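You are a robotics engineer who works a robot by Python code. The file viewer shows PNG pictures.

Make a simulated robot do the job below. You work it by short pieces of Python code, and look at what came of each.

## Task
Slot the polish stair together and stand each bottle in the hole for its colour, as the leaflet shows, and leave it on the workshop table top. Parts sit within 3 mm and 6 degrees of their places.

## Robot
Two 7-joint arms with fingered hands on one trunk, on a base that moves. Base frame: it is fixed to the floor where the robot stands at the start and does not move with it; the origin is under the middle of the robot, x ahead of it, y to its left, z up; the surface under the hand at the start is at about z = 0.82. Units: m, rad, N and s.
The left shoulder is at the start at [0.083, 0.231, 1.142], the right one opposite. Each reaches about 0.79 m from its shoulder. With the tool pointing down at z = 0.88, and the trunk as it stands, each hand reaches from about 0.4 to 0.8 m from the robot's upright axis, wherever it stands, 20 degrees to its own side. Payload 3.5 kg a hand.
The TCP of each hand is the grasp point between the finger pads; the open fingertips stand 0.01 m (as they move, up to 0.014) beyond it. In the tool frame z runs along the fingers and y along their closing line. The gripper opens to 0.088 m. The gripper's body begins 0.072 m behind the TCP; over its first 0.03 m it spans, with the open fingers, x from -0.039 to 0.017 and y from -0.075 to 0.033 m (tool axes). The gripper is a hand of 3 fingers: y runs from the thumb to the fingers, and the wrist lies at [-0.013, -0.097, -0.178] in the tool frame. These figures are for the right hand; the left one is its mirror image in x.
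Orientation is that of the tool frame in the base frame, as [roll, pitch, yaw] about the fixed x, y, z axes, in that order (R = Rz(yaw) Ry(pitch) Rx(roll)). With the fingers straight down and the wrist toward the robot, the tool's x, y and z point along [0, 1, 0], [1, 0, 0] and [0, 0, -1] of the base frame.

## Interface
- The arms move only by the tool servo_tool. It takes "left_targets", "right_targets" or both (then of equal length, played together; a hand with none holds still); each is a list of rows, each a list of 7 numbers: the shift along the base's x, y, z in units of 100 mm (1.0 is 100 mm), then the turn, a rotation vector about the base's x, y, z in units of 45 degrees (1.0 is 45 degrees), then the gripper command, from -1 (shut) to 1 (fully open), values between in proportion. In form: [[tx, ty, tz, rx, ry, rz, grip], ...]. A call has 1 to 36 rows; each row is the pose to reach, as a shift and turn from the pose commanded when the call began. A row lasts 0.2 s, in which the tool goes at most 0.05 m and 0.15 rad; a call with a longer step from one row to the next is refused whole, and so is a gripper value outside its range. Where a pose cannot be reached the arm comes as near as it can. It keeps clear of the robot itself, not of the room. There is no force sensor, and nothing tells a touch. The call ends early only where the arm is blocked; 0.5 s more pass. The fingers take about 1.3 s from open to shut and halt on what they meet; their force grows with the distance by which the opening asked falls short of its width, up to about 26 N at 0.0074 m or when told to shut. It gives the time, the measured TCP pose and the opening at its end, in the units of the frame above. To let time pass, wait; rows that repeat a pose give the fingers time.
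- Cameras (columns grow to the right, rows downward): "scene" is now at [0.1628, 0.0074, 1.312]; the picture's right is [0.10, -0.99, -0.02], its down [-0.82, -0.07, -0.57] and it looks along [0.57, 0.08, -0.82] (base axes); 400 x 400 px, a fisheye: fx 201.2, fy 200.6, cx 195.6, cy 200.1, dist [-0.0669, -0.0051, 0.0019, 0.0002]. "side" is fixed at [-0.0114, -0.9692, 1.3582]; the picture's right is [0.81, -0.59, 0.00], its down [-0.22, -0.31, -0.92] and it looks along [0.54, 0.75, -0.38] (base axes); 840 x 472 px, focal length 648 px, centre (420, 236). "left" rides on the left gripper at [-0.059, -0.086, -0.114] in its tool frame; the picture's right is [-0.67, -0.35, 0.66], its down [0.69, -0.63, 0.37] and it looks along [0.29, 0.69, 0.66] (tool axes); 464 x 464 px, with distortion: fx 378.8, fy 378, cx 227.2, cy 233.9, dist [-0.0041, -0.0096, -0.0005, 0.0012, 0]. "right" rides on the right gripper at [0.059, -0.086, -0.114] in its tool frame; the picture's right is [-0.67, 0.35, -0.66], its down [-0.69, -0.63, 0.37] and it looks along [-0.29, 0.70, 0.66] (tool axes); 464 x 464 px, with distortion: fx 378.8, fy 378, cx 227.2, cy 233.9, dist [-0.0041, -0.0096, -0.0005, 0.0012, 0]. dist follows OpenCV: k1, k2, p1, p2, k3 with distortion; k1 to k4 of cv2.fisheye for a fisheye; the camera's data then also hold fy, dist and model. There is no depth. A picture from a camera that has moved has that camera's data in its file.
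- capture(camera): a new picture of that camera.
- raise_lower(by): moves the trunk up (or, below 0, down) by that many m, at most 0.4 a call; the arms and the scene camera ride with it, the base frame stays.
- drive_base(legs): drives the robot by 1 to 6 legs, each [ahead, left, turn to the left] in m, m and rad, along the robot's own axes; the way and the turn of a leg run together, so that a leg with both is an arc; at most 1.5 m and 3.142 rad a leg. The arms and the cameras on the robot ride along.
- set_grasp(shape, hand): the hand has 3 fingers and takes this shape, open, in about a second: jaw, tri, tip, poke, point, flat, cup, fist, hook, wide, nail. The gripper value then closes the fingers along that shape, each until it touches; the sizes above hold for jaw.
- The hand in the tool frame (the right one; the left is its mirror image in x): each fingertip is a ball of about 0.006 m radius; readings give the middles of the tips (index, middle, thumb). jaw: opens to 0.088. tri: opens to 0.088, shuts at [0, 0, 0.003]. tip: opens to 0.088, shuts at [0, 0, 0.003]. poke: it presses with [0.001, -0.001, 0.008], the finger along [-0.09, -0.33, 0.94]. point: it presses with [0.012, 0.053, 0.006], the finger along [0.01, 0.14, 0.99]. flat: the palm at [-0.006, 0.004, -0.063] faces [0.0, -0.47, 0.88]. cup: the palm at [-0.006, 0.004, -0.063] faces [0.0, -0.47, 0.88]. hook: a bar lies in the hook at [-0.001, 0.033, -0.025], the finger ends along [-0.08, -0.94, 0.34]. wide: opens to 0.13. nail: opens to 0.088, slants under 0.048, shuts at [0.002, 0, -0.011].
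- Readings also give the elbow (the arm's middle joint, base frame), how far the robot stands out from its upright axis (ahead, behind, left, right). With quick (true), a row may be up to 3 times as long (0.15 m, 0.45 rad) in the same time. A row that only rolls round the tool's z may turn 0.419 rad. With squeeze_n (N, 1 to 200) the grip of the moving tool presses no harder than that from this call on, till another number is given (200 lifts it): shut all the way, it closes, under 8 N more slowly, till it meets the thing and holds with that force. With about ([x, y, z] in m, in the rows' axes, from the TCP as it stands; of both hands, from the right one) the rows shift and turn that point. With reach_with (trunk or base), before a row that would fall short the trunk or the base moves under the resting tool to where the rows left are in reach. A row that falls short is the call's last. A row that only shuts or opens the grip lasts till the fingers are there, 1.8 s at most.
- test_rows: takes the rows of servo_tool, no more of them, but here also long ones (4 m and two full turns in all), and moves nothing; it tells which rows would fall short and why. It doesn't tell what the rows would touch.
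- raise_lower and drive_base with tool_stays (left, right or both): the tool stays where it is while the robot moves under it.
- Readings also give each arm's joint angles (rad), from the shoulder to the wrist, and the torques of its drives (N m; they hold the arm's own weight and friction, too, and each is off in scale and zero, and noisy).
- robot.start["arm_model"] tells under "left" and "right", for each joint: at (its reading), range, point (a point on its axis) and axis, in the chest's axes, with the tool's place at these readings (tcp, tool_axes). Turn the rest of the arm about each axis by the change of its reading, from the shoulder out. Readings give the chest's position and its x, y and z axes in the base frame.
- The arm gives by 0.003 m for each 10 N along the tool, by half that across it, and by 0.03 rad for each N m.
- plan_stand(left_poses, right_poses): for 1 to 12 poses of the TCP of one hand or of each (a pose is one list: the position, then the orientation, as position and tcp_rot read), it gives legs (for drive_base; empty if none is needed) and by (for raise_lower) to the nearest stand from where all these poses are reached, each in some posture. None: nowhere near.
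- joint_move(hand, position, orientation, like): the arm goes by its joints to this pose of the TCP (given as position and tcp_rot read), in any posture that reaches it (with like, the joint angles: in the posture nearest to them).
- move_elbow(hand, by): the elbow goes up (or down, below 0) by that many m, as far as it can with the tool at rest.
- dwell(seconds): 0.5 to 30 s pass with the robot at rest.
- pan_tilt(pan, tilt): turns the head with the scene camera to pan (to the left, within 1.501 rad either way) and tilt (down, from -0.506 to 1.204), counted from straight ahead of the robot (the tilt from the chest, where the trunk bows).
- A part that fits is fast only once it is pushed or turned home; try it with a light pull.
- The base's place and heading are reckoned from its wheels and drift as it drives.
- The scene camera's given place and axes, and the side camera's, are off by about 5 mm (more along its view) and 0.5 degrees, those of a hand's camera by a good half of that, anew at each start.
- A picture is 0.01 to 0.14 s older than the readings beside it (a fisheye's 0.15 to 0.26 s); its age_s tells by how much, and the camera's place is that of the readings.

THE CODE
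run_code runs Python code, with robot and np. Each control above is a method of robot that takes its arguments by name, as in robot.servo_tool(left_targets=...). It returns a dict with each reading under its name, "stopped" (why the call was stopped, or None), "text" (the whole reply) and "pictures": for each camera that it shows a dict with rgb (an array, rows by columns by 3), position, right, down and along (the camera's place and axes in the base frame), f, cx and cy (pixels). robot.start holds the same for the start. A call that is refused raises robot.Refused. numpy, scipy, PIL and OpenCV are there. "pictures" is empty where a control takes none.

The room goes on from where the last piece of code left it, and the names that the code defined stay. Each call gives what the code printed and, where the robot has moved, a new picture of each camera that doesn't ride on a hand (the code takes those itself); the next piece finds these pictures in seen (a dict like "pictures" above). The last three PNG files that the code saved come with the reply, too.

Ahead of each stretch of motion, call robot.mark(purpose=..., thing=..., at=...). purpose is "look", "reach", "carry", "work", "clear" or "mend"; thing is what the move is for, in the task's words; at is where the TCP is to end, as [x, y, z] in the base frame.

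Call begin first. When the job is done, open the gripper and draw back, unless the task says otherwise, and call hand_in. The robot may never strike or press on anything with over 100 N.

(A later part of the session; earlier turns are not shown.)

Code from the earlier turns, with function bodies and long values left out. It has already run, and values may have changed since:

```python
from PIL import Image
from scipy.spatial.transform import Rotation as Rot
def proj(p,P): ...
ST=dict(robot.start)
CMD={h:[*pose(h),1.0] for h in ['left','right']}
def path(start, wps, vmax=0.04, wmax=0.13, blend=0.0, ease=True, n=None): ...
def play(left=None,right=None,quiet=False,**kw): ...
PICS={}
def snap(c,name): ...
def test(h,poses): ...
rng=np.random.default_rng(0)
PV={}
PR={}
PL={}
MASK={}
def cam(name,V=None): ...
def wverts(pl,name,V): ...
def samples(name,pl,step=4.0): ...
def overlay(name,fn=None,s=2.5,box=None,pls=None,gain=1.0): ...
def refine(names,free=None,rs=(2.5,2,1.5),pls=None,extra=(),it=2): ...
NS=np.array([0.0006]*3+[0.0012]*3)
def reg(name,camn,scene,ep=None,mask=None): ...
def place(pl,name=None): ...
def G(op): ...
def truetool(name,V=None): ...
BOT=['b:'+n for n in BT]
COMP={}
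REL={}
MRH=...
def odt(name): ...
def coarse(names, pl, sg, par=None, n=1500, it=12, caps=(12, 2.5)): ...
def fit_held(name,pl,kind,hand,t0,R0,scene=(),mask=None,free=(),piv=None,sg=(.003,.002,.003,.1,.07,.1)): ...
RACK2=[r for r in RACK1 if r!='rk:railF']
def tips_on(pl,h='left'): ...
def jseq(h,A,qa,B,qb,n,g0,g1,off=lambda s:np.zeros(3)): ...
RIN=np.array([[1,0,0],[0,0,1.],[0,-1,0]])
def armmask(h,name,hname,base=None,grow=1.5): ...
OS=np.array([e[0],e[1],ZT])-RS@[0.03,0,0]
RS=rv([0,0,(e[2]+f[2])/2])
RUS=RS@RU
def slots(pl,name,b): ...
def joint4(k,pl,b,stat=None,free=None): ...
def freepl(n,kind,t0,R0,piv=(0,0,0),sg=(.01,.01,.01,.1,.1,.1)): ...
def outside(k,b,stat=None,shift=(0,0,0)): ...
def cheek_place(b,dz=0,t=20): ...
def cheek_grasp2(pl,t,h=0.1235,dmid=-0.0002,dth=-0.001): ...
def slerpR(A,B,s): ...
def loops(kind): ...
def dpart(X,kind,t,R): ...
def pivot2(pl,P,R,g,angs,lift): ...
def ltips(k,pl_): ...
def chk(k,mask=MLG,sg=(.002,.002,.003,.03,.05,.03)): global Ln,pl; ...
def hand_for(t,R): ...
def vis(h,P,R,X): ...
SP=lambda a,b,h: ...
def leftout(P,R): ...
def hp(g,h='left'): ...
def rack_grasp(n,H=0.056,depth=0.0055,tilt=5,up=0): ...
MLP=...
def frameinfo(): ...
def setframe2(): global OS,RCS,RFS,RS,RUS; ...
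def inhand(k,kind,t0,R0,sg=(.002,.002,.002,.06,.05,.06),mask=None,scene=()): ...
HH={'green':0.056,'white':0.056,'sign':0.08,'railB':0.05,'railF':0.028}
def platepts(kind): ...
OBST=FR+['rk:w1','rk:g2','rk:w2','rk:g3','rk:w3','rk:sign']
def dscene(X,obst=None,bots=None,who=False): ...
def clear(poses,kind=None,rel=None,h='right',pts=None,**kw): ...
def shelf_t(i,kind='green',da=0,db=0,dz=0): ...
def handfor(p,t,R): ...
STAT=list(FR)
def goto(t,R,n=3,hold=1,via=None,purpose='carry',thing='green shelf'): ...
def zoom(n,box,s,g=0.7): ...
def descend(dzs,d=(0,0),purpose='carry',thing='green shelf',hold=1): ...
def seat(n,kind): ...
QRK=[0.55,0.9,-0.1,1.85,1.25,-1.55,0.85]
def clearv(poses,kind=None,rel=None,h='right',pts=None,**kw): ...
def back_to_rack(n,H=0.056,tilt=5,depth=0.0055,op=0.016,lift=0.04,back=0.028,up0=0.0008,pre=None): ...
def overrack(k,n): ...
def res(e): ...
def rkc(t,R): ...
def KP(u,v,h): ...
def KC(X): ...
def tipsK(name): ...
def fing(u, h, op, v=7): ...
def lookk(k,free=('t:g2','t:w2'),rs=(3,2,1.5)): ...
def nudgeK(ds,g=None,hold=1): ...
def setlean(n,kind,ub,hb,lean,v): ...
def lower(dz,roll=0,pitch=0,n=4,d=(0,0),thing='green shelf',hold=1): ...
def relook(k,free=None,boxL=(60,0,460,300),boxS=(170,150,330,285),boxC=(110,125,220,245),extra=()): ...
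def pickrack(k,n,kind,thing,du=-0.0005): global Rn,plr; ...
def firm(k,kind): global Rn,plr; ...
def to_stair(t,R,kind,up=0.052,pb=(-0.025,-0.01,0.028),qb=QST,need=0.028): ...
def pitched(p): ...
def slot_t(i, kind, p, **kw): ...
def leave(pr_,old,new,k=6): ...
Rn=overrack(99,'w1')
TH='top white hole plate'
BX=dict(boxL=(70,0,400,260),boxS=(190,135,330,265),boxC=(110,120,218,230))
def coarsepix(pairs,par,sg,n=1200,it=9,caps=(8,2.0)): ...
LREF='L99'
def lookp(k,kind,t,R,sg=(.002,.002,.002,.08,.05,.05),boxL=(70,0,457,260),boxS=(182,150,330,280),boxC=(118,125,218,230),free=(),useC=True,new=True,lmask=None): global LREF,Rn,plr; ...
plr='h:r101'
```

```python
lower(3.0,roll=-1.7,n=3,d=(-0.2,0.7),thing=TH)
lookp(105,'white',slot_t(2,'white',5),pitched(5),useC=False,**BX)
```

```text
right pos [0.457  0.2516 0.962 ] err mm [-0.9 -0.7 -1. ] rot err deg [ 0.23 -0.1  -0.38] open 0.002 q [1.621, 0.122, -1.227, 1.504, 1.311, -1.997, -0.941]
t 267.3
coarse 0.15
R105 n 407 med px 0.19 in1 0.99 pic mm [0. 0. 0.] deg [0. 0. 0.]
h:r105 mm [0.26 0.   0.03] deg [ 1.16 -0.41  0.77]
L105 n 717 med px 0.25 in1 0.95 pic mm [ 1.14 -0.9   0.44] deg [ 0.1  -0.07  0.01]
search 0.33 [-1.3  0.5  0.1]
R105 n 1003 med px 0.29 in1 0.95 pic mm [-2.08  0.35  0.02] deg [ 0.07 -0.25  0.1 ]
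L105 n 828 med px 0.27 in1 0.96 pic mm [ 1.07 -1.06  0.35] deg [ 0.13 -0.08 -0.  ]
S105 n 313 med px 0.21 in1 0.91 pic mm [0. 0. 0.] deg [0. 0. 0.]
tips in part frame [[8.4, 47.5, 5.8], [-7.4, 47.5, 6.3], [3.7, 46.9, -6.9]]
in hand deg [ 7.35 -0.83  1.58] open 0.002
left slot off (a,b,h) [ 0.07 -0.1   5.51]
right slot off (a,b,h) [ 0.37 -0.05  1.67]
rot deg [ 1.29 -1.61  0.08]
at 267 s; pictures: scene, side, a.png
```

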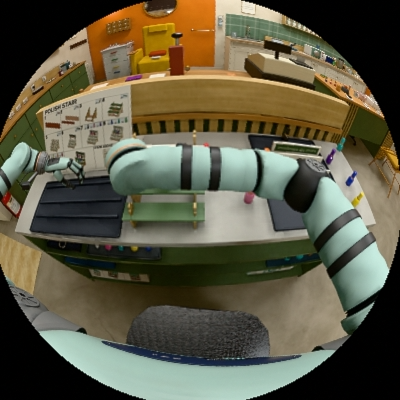

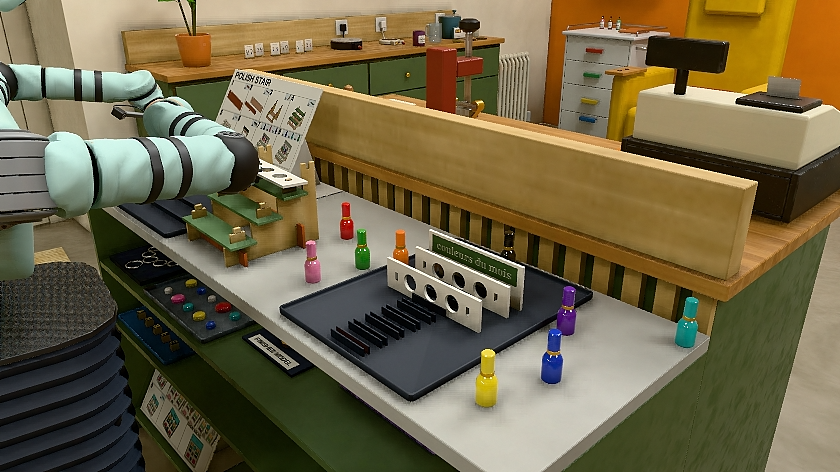

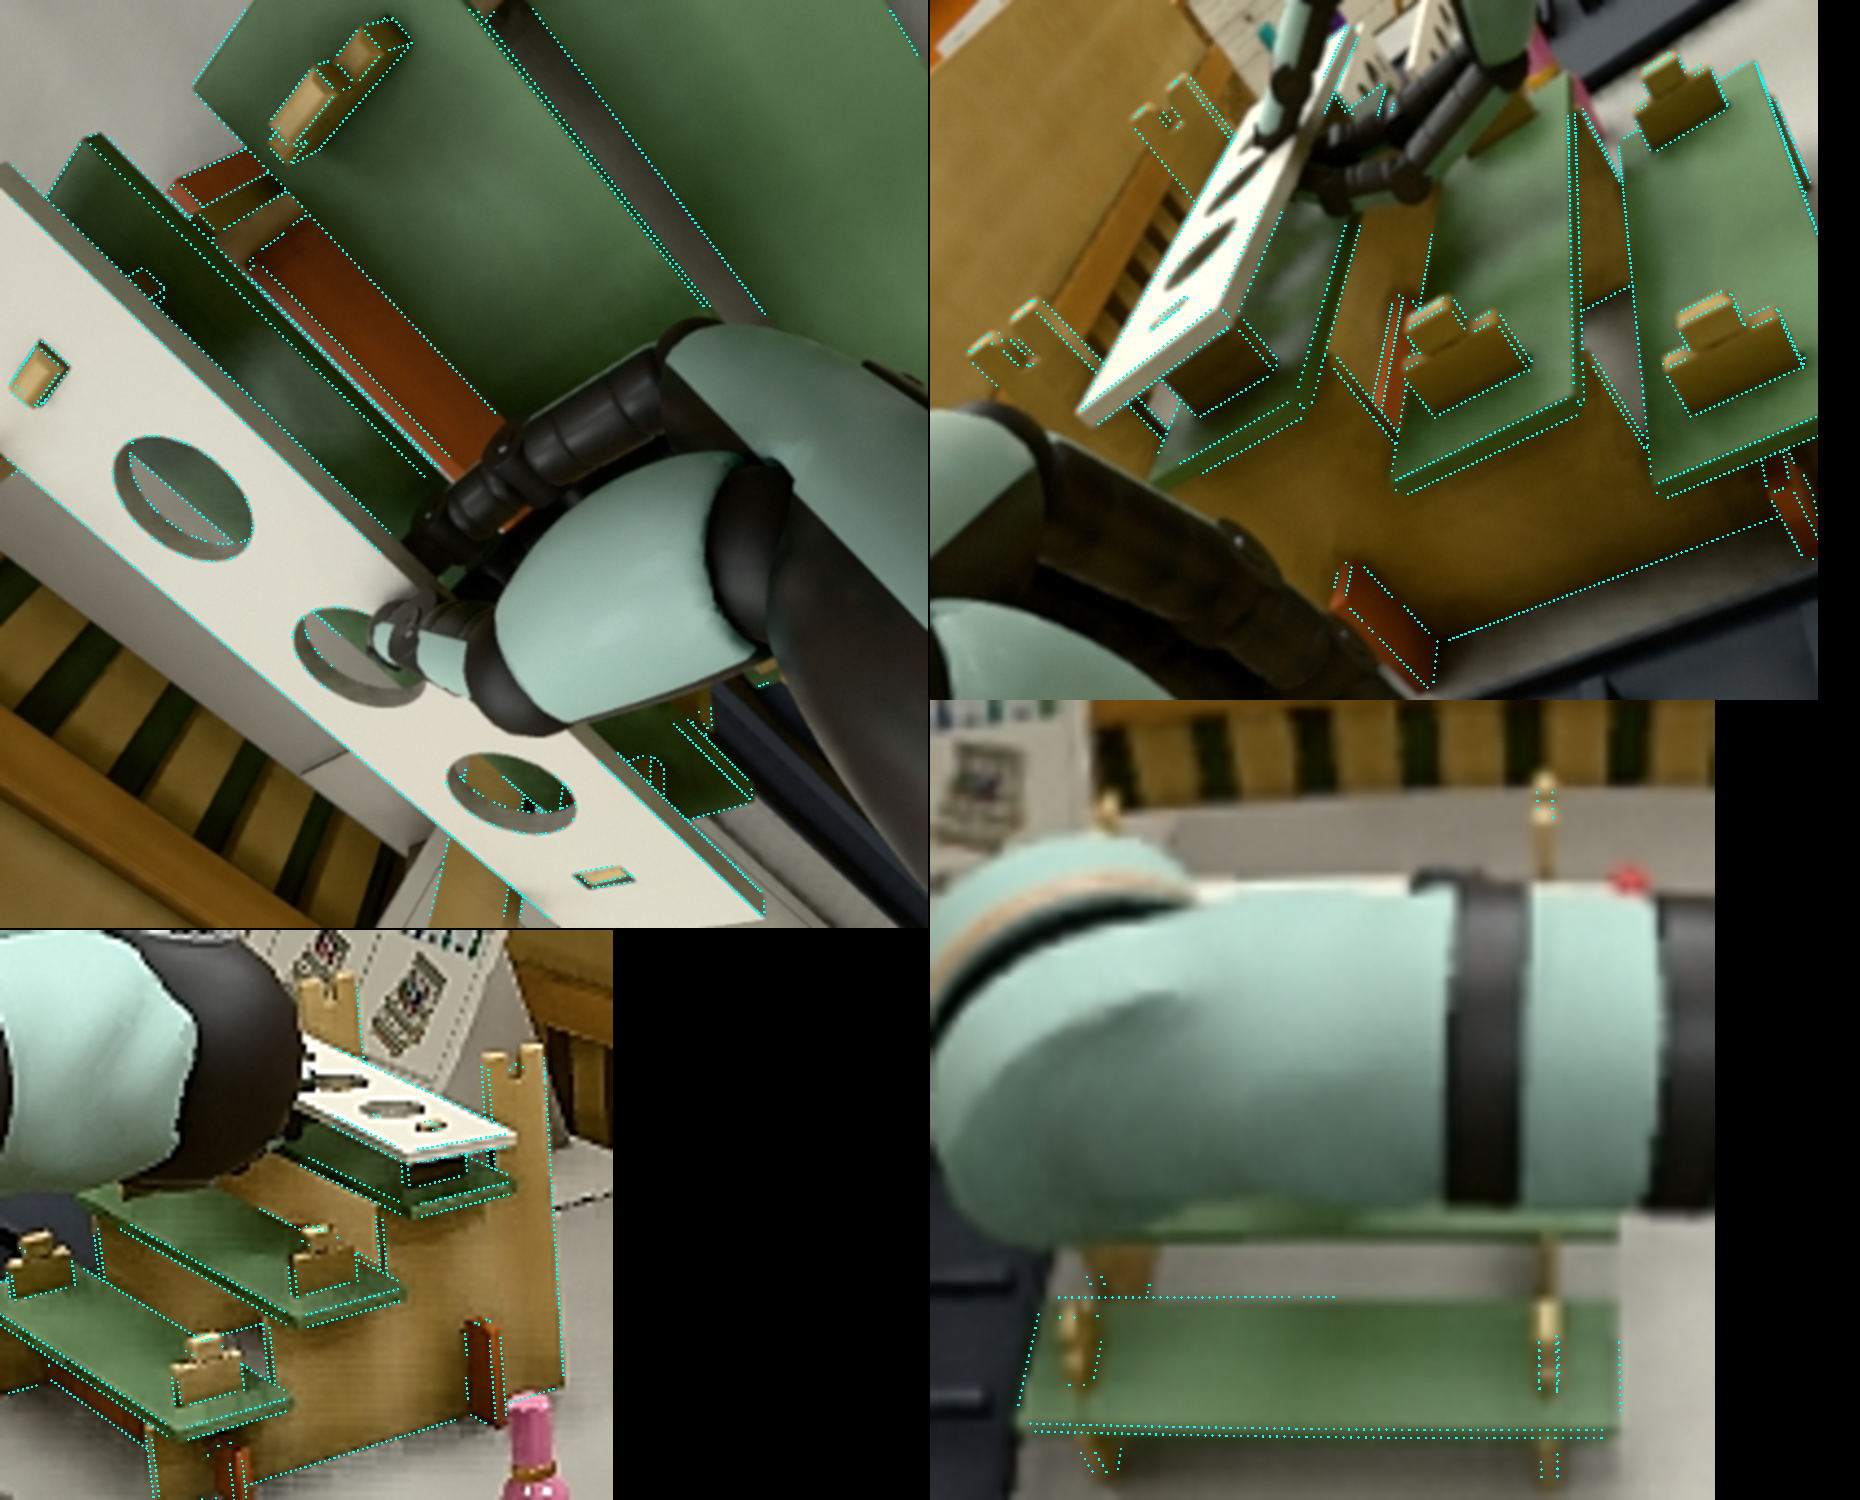

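```python
def release_white(op=0.011):
    P0,R0_,g=CMD['right']
    return [(P0+RS@[a*1e-3,0,h*1e-3],R0_,G(op)) for a,h in((-0.5,1.2),(-2.5,1.2),(-7,-1.3),(-14,-3.2),(-25,-2))]
def onward(pre,Pe,Re,qe,ge,tail,lift=0.035,need=0.024):
    s0=pre[-1]; P2=s0[0]+RS@[-0.014,-0.01,lift]
    for k in np.arange(0.2,3.0,0.2):
        wp,qa,qb=jseq('right',(P2,s0[1]),ST['right_joint angles'],(Pe,Re),qe,10,s0[2],ge,off=lambda s:k*np.array([-0.04,0,0.04])*np.sin(np.pi*s**0.75))
        if clearv(path((P2,s0[1],s0[2]),wp,wmax=0.1))[:-1].min()>need: break
    pr_=pre+path(s0,[(P2,s0[1],s0[2],0.03)]+wp+tail,wmax=0.145,blend=0.5)
    print(len(pr_),'k',round(k,1)); clear(pr_); r=test('right',pr_); return pr_,'every row' in r['text']
def seatn(n,i,kind):
    freepl(n,kind,shelf_t(i,kind),RFS,(0,0.028,0),sg=(.002,.002,.002,.02,.03,.01)); STAT.append(n); OBST.append(n)
seatn('s:w3',2,'white')
Pg,Rg=rack_grasp('w2',0.056,0.0055,10)
pr_,ok=onward(release_white(),Pg+[-0.004,0,0.05],Rg,QRK,G(0.015),[(Pg+[0,0,0.024],Rg,G(0.015),0.02)])
```

```text
31 k 1.0
-3hs:w3 -3hs:w3 0hs:w3 3hs:w3 12hs:w3 15hs:w3 28hs:w3 36hs:w3 41hs:w3 42hs:w3 42hs:w3 40hs:w3 37hs:w3 33hs:w3 29hs:w3 34hs:w3 28hs:w3 32hs:w3 46hs:w3 65hs:w3 71hgreen 61hgreen 57hgreen 64hgreen 55hrk:w2 48hrk:w2 43hrk:w2 41hrk:w2 34hrk:w2 18hrk:w2 12hrk:w2
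every row is in reach
at 267 s; pictures: scene, side
```

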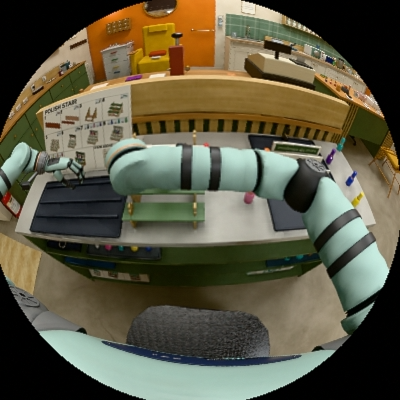

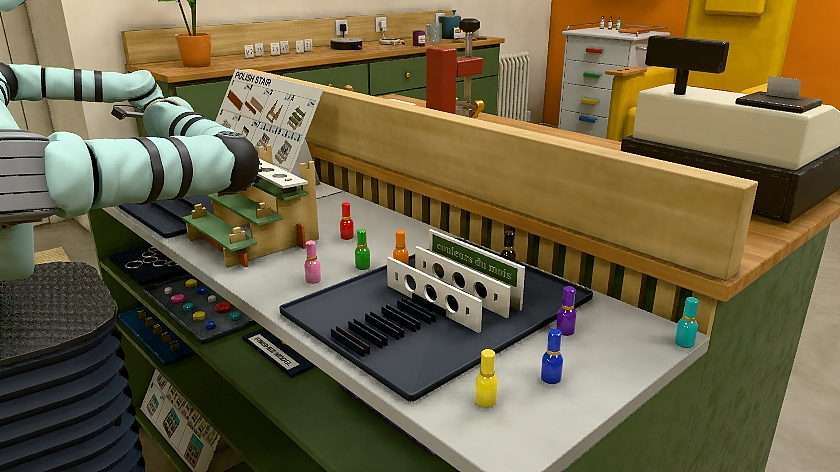

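```python
def release_white(op=0.011):
    P0,R0_,g=CMD['right']
    return [(P0+RS@[a*1e-3,0,h*1e-3],R0_,G(op)) for a,h in((0,1.2),(0,1.2),(-2.5,1.0),(-7,-1.3),(-14,-3.2),(-25,-2))]
def letgo(k,thing,pre):
    robot.mark(purpose='clear',thing=thing,at=[float(x) for x in pre[-1][0]]); play(right=pre)
    n='R%d'%k; snap('right',n); reg(n,'right',STAT,None,MRH); PR['pic:'+n]=(np.zeros(6),NS*1.5)
    print('search',coarsepix([(n,o) for o in STAT[:-1]],'pic:'+n,(.002,.002,.002,.002,.002,.002)))
    refine([n],free=lambda m:m=='pic:'+n,rs=(2.5,2),pls=STAT[:-1]); print(coarse(n,STAT[-1],(.001,.001,.002,.02,.02,.005)))
    relook(k,extra=[n]); overlay(n,'a.png',s=2)
def relook(k,free=None,boxL=(60,0,460,300),boxS=(170,135,330,285),boxC=(110,115,220,245),extra=()):
    Ln_,Sn,Cn='L%d'%k,'S%d'%k,'C%d'%k
    for c_,n in(('left',Ln_),('side',Sn),('scene',Cn)): snap(c_,n)
    reg(Ln_,'left',STAT,None,MLP); PR['pic:'+Ln_]=(np.zeros(6),NS*2); PV['pic:'+Ln_][:]=PV['pic:'+LREF]
    reg(Sn,'side',STAT); reg(Cn,'scene',STAT)
    if 'R%d'%k in PICS: MASK[Sn]=armmask('right',Sn,'R%d'%k); MASK[Cn]=armmask('right',Cn,'R%d'%k); MASK[Ln_]=armmask('right',Ln_,'R%d'%k,MLP)
    refine([Ln_],free=lambda n:n=='pic:'+Ln_,rs=(3,2))
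    refine([Ln_,Sn,Cn]+list(extra),free=lambda n:n in['pic:'+x for x in[Ln_,Cn]+list(extra)]+list(STAT if free is None else free),rs=(2.5,2,1.5)); frameinfo()
    for o in STAT[4:]:
        t,R=place(o); sg_=PL[o][0]=='sign'; print(o,[((t+R@[x,0 if sg_ else 0.028,0]-OS)@RS*1e3).round(1).tolist() for x in(-.085,.085)],np.degrees(Rot.from_matrix(R@(RUS if sg_ else RFS).T).as_rotvec()@RS).round(2))
    im=Image.new('RGB',(1860,1500)); im.paste(overlay(Ln_,s=min(930/(boxL[2]-boxL[0]),700/(boxL[3]-boxL[1])),box=boxL),(0,0)); im.paste(overlay(Sn,s=min(930/(boxS[2]-boxS[0]),780/(boxS[3]-boxS[1])),box=boxS),(0,710)); im.paste(overlay(Cn,s=min(930/(boxC[2]-boxC[0]),1000/(boxC[3]-boxC[1])),box=boxC),(930,0)); im.save('b.png')
letgo(106,TH,release_white())
```

```text
right pos [0.4333 0.2491 0.9612] err mm [ 0.2 -0.6  0.2] rot err deg [ 0.15  0.07 -0.27] open 0.0122 q [1.618, 0.126, -1.246, 1.592, 1.36, -2.077, -0.834]
t 268.9
search 0.332671546464533
R106 n 711 med px 0.30 in1 0.91 pic mm [-1.44 -1.47 -2.49] deg [ 0.35 -0.05  0.13]
0.09161543164876952
L106 n 820 med px 0.33 in1 0.88 pic mm [ 2.02 -1.57 -0.77] deg [ 0.12 -0.05 -0.09]
L106 n 809 med px 0.24 in1 0.96 pic mm [ 1.1  -1.34  0.41] deg [ 0.15 -0.1   0.01]
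S106 n 311 med px 0.21 in1 0.95 pic mm [0. 0. 0.] deg [0. 0. 0.]
C106 n 68 med px 0.28 in1 0.74 pic mm [-0.09 -0.27 -0.26] deg [-0.04  0.01  0.01]
R106 n 1076 med px 0.19 in1 0.98 pic mm [-1.85  0.27 -1.31] deg [ 0.07  0.05 -0.03]
s:cL posts (a,b) err mm [[1.5, -0.0, -0.3], [1.4, 0.0, -0.3], [1.4, 0.1, -0.2], [1.4, 0.1, -0.1]]
s:cR posts (a,b) err mm [[1.3, 0.2, -0.3], [1.2, 0.2, -0.2], [1.2, 0.3, -0.1], [1.1, 0.4, 0.0]]
s:g3 [[151.8, 85.2, 115.0], [151.9, -84.8, 114.8]] [0.06 0.13 0.03]
s:g2 [[91.2, 84.7, 78.8], [91.1, -85.3, 78.5]] [ 0.08 -0.16 -0.02]
s:g1 [[31.2, 84.7, 42.6], [31.1, -85.3, 42.5]] [ 0.03  0.34 -0.04]
s:w3 [[151.1, 85.4, 139.1], [151.1, -84.6, 139.0]] [0.02 0.08 0.  ]
at 269 s; pictures: scene, side, b.png, a.png
```

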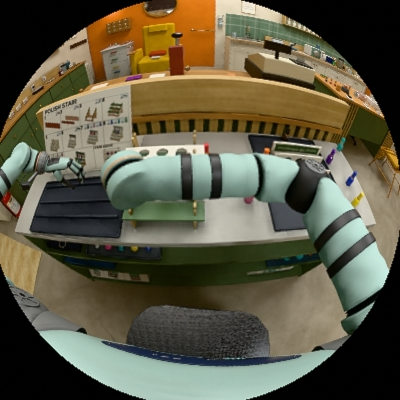

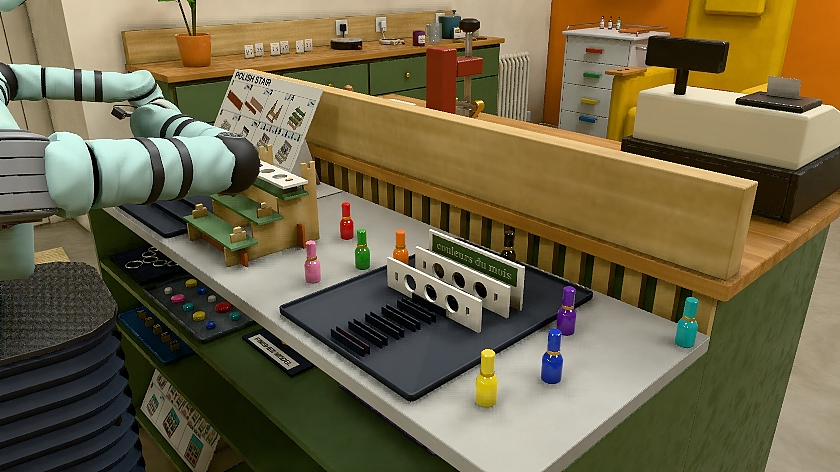

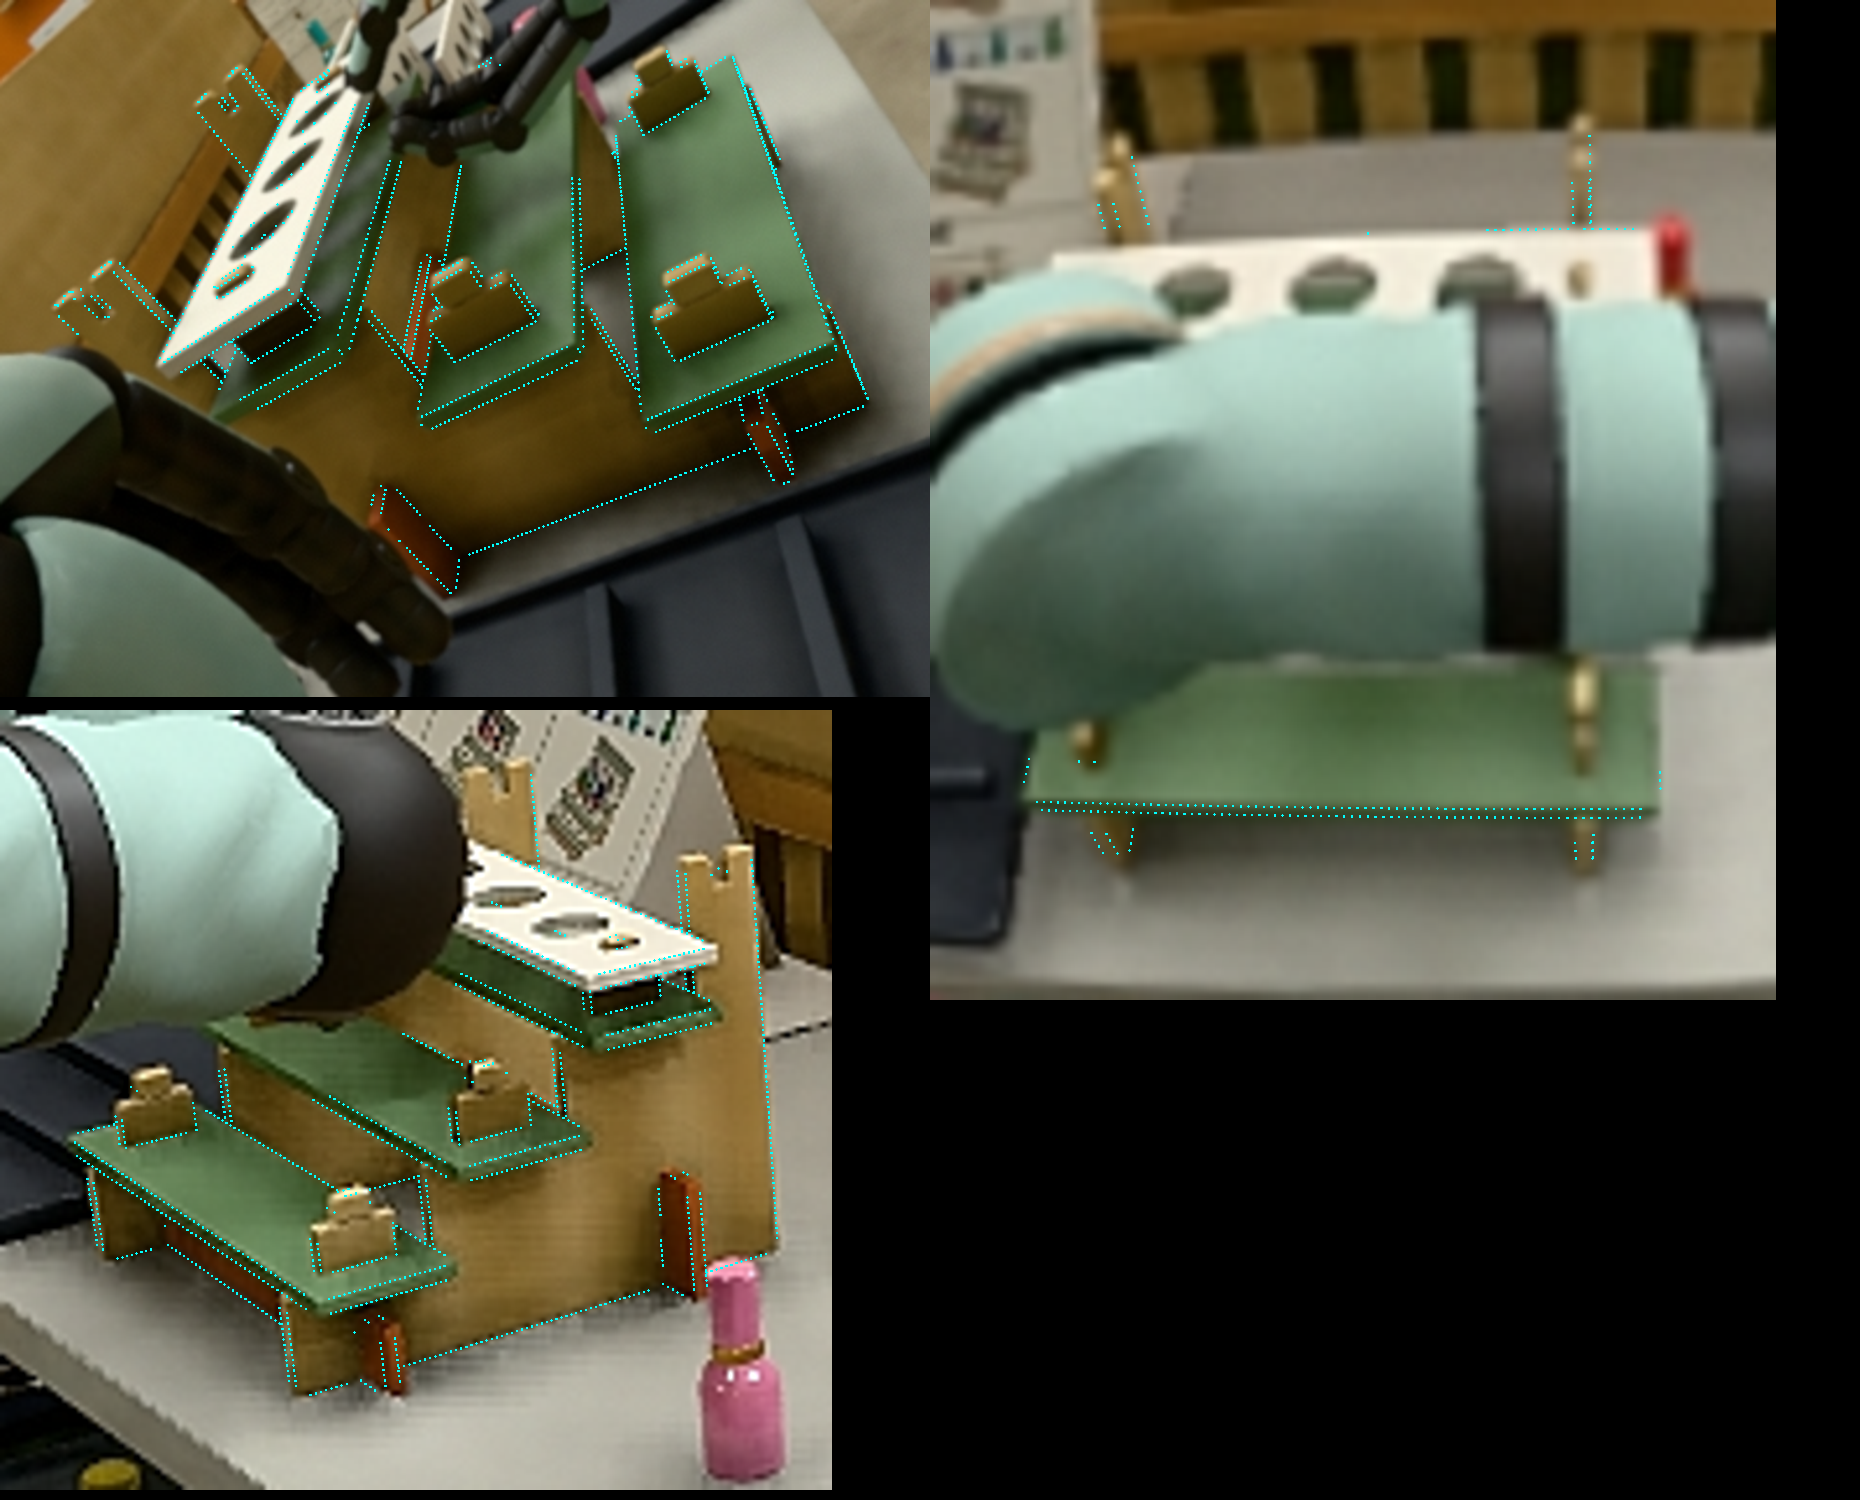

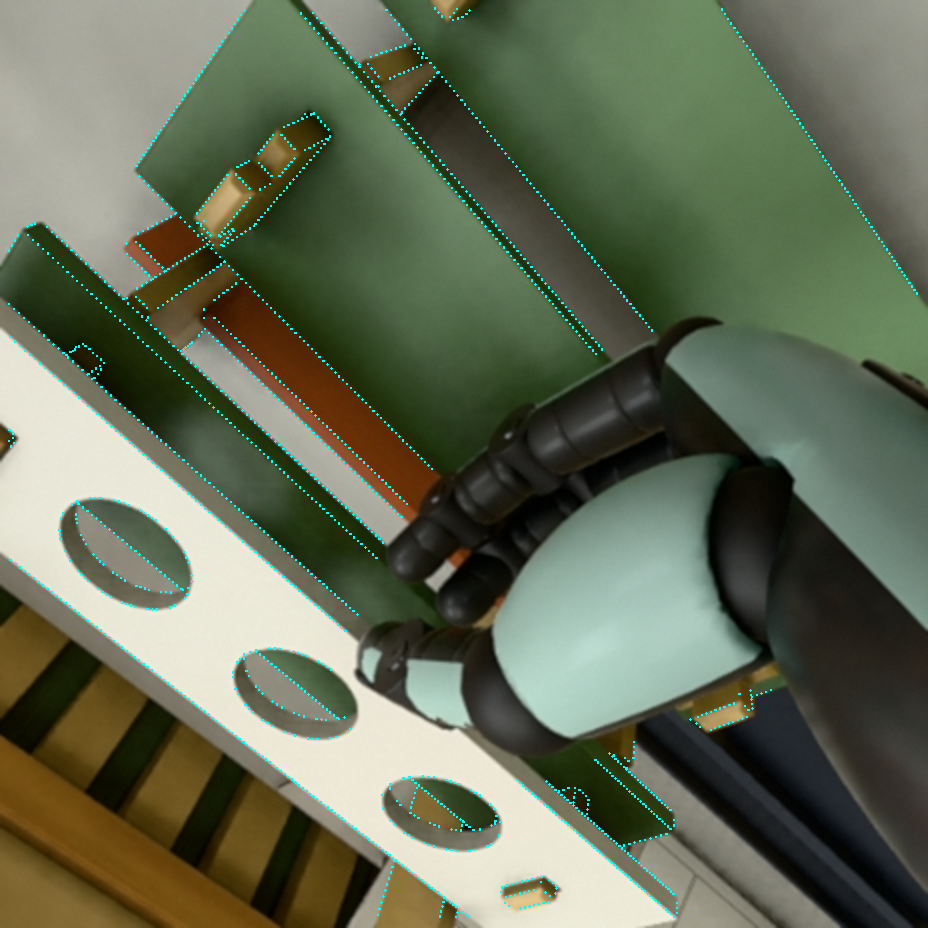

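```python
setframe2(); LREF='L106'
def shelf_t(i,kind='green',da=0,db=0,dz=0):
    h=0.040+0.036*i+(0.024 if kind=='white' else 0)+0.003
    return SP(0.03+0.06*i+0.028+da,db,h+dz)
def onward(Pe,Re,qe,ge,tail,lift=0.035,need=0.024,back=0.014):
    s0=tuple(CMD['right']); P2=s0[0]+RS@[-back,-0.01,lift]
    for k in np.arange(0.2,3.0,0.2):
        wp,qa,qb=jseq('right',(P2,s0[1]),ST['right_joint angles'],(Pe,Re),qe,10,ge,ge,off=lambda s:k*np.array([-0.04,0,0.04])*np.sin(np.pi*s**0.75))
        if clearv(path((P2,s0[1],ge),wp,wmax=0.1))[:-1].min()>need: break
    pr_=path(s0,[(P2,s0[1],s0[2],0.03)]+wp+tail,wmax=0.145,blend=0.5)
    pr_=[(p,r,s0[2] if i<3 else ge) for i,(p,r,g) in enumerate(pr_)]
    print(len(pr_),'k',round(k,1)); clear(pr_); r=test('right',pr_); return pr_,'every row' in r['text']
TH='middle white hole plate'
Pg,Rg=rack_grasp('w2',0.056,0.0055,10)
pr_,ok=onward(Pg+[-0.004,0,0.05],Rg,QRK,G(0.015),[(Pg+[0,0,0.024],Rg,G(0.015),0.02)]); assert ok
robot.mark(purpose='reach',thing=TH,at=[float(x) for x in pr_[-1][0]]); play(right=pr_+[pr_[-1]])
def overrack(k,n):
    Rn='R%d'%k; snap('right',Rn); sc_=[o for o in RACK2 if o[:2]=='ho' or o in OBST]+BOT; reg(Rn,'right',sc_,None,MRH)
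    coarsepix([(Rn,o) for o in sc_ if o[:2]=='rk'],'pic:'+Rn,(.0015,.0015,.0015,.002,.002,.002))
    refine([Rn],free=lambda m:m=='pic:'+Rn,rs=(2.5,2,1.5)); refine([Rn],free=lambda m:m in['pic:'+Rn]+PL['rk:'+n][2](None),rs=(2,1.5)); print('tool err',(truetool(Rn)[0]-CMD['right'][0]).round(4),'plate moved',((rack_grasp(n,HH[PL['rk:'+n][0]],0,0)[0]-Pg)*1e3).round(1)); overlay(Rn,'a.png',s=2); return Rn
Rn=overrack(107,'w2')
```

```text
frame [0.3312 0.2418 0.8212] 5.76 spacing 169.78
26 k 1.0
16hs:w3 29hs:w3 36hs:w3 40hs:w3 42hs:w3 41hs:w3 40hs:w3 36hs:w3 32hs:w3 28hs:w3 32hs:w3 28hs:w3 32hs:w3 45hs:w3 64hs:w3 72hgreen 61hgreen 57hgreen 64hgreen 56hrk:w2 48hrk:w2 44hrk:w2 41hrk:w2 34hrk:w2 18hrk:w2 12hrk:w2
every row is in reach
right pos [ 0.5578 -0.2036  0.9008] err mm [-1.5  2.2  0.4] rot err deg [-0.14  0.14 -0.  ] open 0.0163 q [0.77, 0.929, -0.311, 1.627, 1.159, -1.325, 0.737]
t 275.4
R107 n 694 med px 0.10 in1 0.99 pic mm [ 0.05 -0.62  1.82] deg [ 0.05  0.03 -0.03]
R107 n 694 med px 0.09 in1 0.99 pic mm [ 0.03 -0.03  1.5 ] deg [-0.06  0.   -0.07]
tool err [-0.0005  0.0003  0.0014] plate moved [-0.5 -0.1  5.7]
at 275 s; pictures: scene, side, a.png
```

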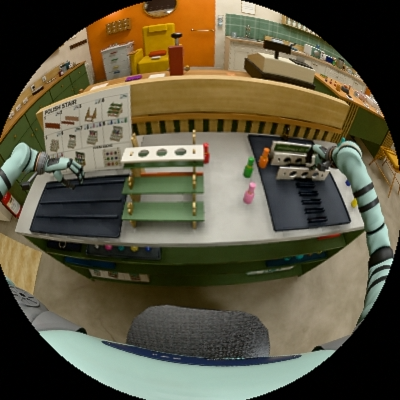

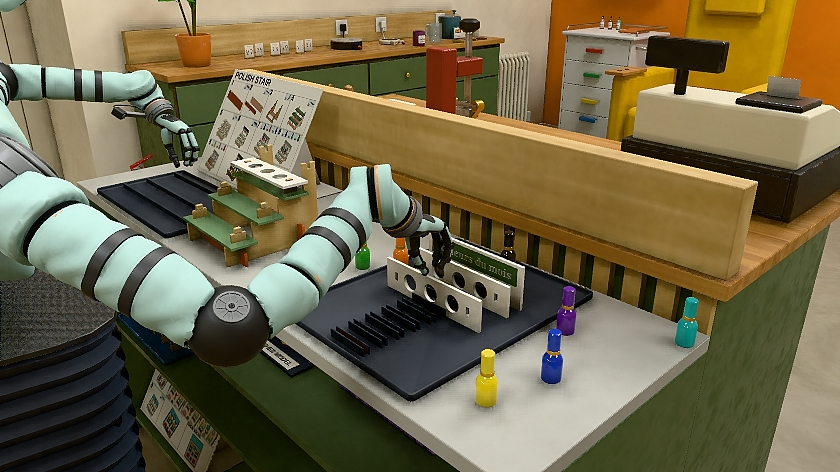

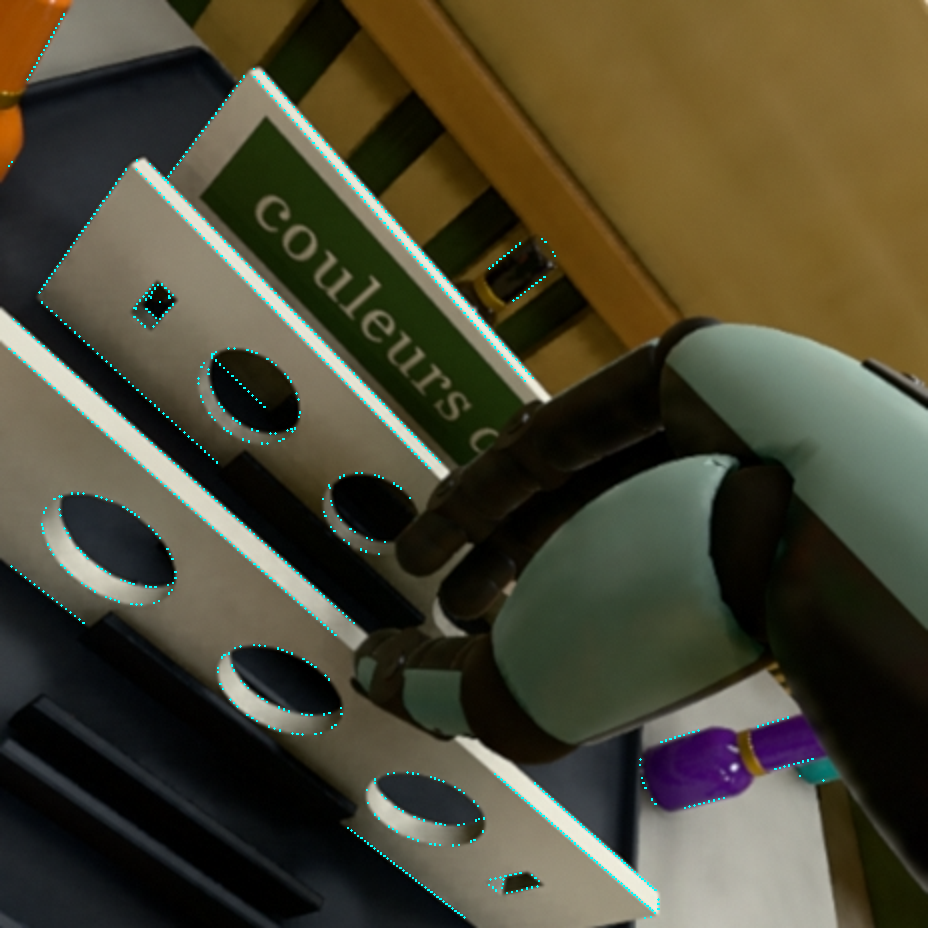

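```python
Pg,Rg=rack_grasp('w2',0.056,0.0048,10)
pickrack(107,'w2','white',TH,du=0)
```

```text
right pos [ 0.5609 -0.2046  0.8758] err mm [ 1.6  1.6 -0.1] rot err deg [-0.23  0.25 -0.2 ] open 0.0052 q [0.733, 0.899, -0.318, 1.595, 1.105, -1.248, 0.696]
t 278.1
opening 0.0052 [[0.0038, 0.0059, 0.0032], [-0.0103, 0.0065, 0.0032], [0.0, -0.0069, 0.0007]]
right pos [ 0.559  -0.2056  0.8977] err mm [-0.3  0.6 -0.2] rot err deg [-0.11  0.26 -0.2 ] open 0.0047 q [0.763, 0.925, -0.307, 1.616, 1.152, -1.299, 0.721]
t 279.5
opening 0.0047
coarse 0.12
R108 n 418 med px 0.09 in1 0.99 pic mm [0. 0. 0.] deg [0. 0. 0.]
h:r108 mm [ 0.61 -0.92 -0.43] deg [-2.52  0.53 -1.05]
tips in part frame [[4.7, 48.7, 6.5], [-9.4, 49.2, 7.4], [0.2, 47.7, -8.1]]
in hand mm [ 0.4 -7.1 50.4] deg about tool xyz [ 7.48  0.43 -1.09] [[0.005, 0.0056, 0.0029], [-0.0091, 0.0068, 0.0027], [0.0002, -0.0089, 0.0021]]
at 280 s; pictures: scene, side, a.png
```

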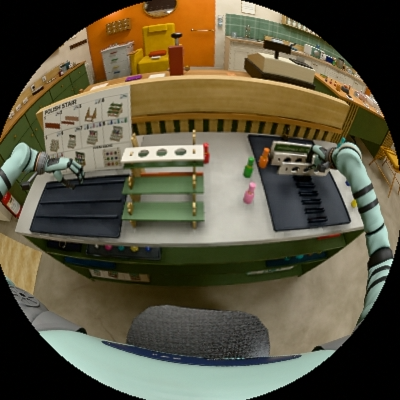

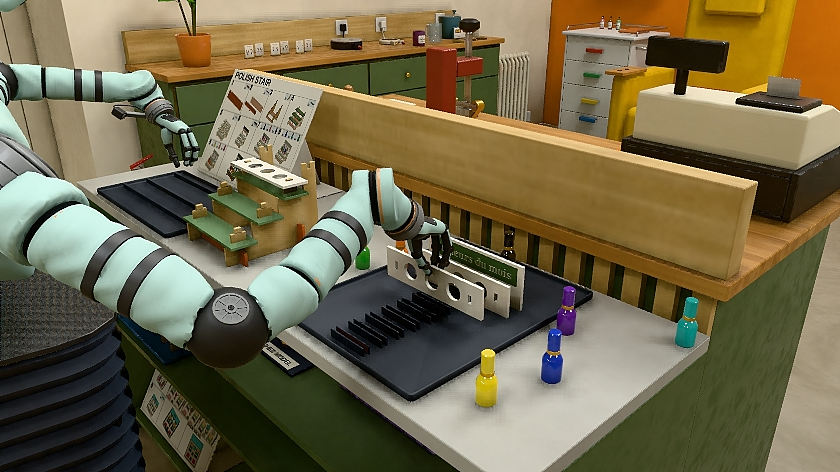

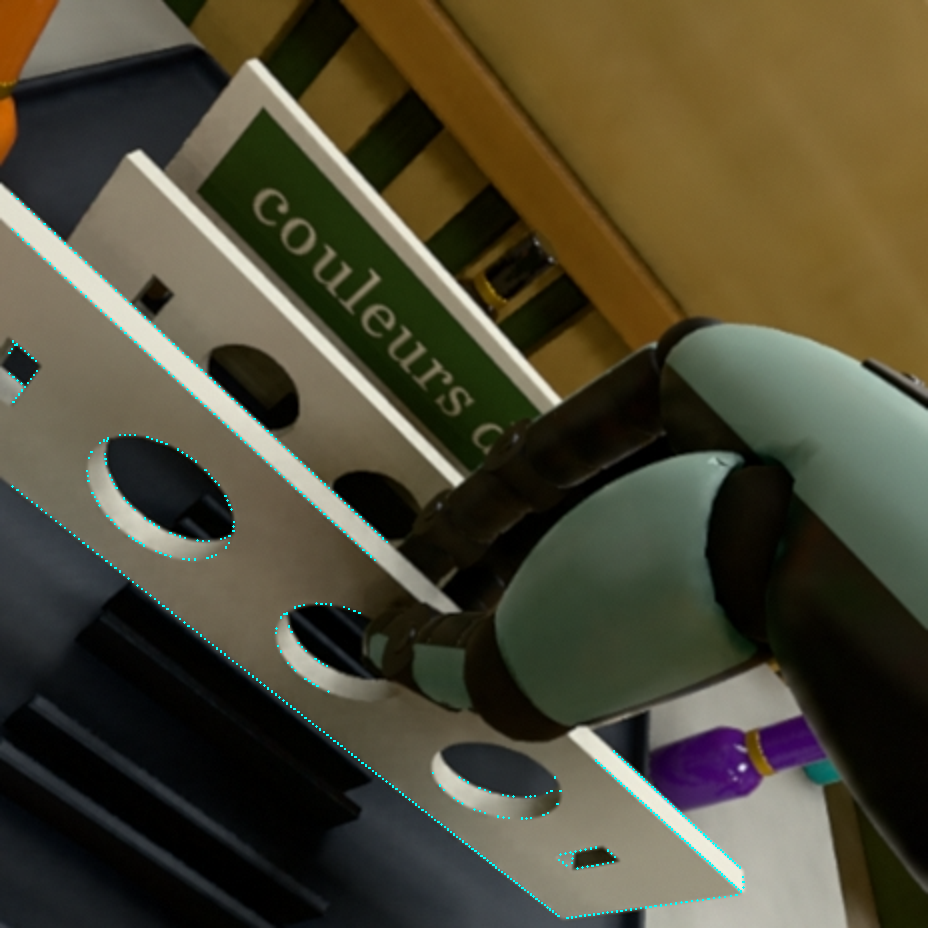

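```python
firm(109,'white')
pr_,Ph,ok=to_stair(slot_t(1,'white',5,da=-0.013,dz=0.024),pitched(5),'white',up=0.04)
```

```text
right pos [ 0.5602 -0.2053  0.9065] err mm [0.9 0.9 0.6] rot err deg [-0.23  0.25 -0.2 ] open 0.0031 q [0.777, 0.934, -0.305, 1.623, 1.169, -1.319, 0.733]
t 280.5
coarse 0.11
R109 n 421 med px 0.11 in1 1.00 pic mm [0. 0. 0.] deg [0. 0. 0.]
h:r109 mm [-0.08  0.32 -0.71] deg [-0.9  -0.21  0.29]
tips in part frame [[5.6, 47.9, 4.6], [-11.3, 48.9, 6.6], [0.2, 47.4, -7.0]]
in hand mm [ 0.2 -6.  49.8] deg about tool xyz [ 6.58  0.24 -0.79] [[0.0057, 0.004, 0.0027], [-0.0112, 0.0064, 0.002], [0.0002, -0.0075, 0.0019]]
0.0031
30 0.1 [ 1.67  0.16 -1.27  1.85  1.59 -2.29 -0.51]
37ptable 56prange 66prange 67pgreen 63p:pink 46p:pink 38p:pink 39p:pink 42p:pink 47p:pink 53p:pink 58p:pink 63p:pink 67p:pink 70p:pink 72p:pink 62ps:w3 48ps:cR 39ps:w3 32ps:w3 30ps:w3 30ps:w3 30ps:w3 31ps:w3 32ps:w3 35ps:w3 27ps:w3 17ps:cR 14ps:cR 14ps:cR
every row is in reach
at 281 s; pictures: scene, side, a.png
```

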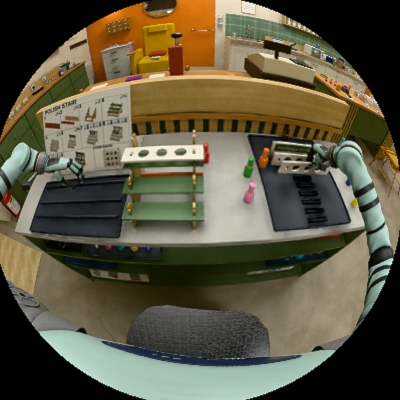

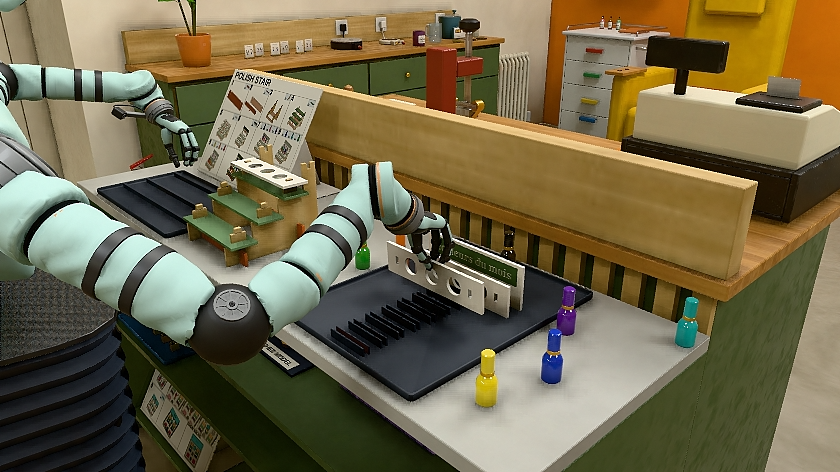

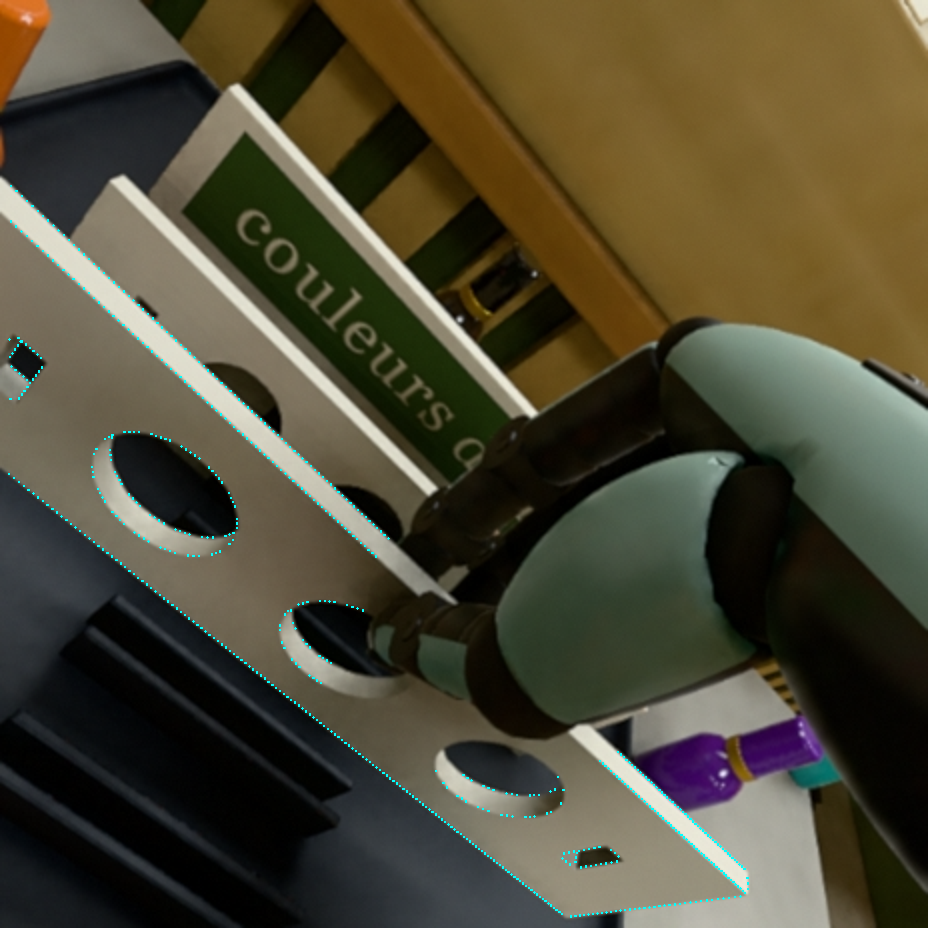

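```python
robot.mark(purpose='carry',thing=TH,at=[float(x) for x in Ph])
play(right=pr_)
BX=dict(boxL=(110,0,440,250),boxS=(180,145,320,275),boxC=(110,125,218,235))
lookp(110,'white',slot_t(1,'white',5),pitched(5),useC=False,**BX); frameinfo()
```

```text
right pos [0.3845 0.2469 0.9493] err mm [-1.3 -0.4 -0.6] rot err deg [ 0.2  0.2 -0.1] open 0.0015 q [1.557, 0.105, -1.246, 1.742, 1.419, -2.236, -0.653]
t 287.3
coarse 0.14
R110 n 411 med px 0.20 in1 0.98 pic mm [0. 0. 0.] deg [0. 0. 0.]
h:r110 mm [-0.27 -0.09  0.56] deg [-2.26 -1.34  3.11]
L110 n 806 med px 0.26 in1 0.93 pic mm [ 1.17 -1.22  0.4 ] deg [ 0.14 -0.1   0.02]
search 0.26 [-1.5  2.  -1.1]
R110 n 1212 med px 0.21 in1 0.97 pic mm [-1.49  1.63 -1.04] deg [ 0.14  0.03 -0.03]
L110 n 908 med px 0.24 in1 0.96 pic mm [ 1.26 -1.3   0.32] deg [ 0.16 -0.08  0.01]
S110 n 302 med px 0.24 in1 0.94 pic mm [0. 0. 0.] deg [0. 0. 0.]
tips in part frame [[4.9, 48.5, 6.1], [-10.2, 48.3, 6.1], [-0.3, 47.8, -6.6]]
in hand deg [ 4.31 -0.91  2.38] open 0.0015
left slot off (a,b,h) [-12.78   1.07  29.63]
right slot off (a,b,h) [-10.66   1.4   19.21]
rot deg [3.5  2.33 0.79]
s:cL posts (a,b) err mm [[0.1, -0.2, -0.3], [-0.0, -0.1, -0.3], [-0.0, 0.0, -0.2], [-0.1, 0.1, -0.1]]
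s:cR posts (a,b) err mm [[0.1, -0.1, -0.3], [-0.0, 0.1, -0.2], [-0.1, 0.3, -0.1], [-0.1, 0.4, 0.0]]
at 287 s; pictures: scene, side, a.png
```

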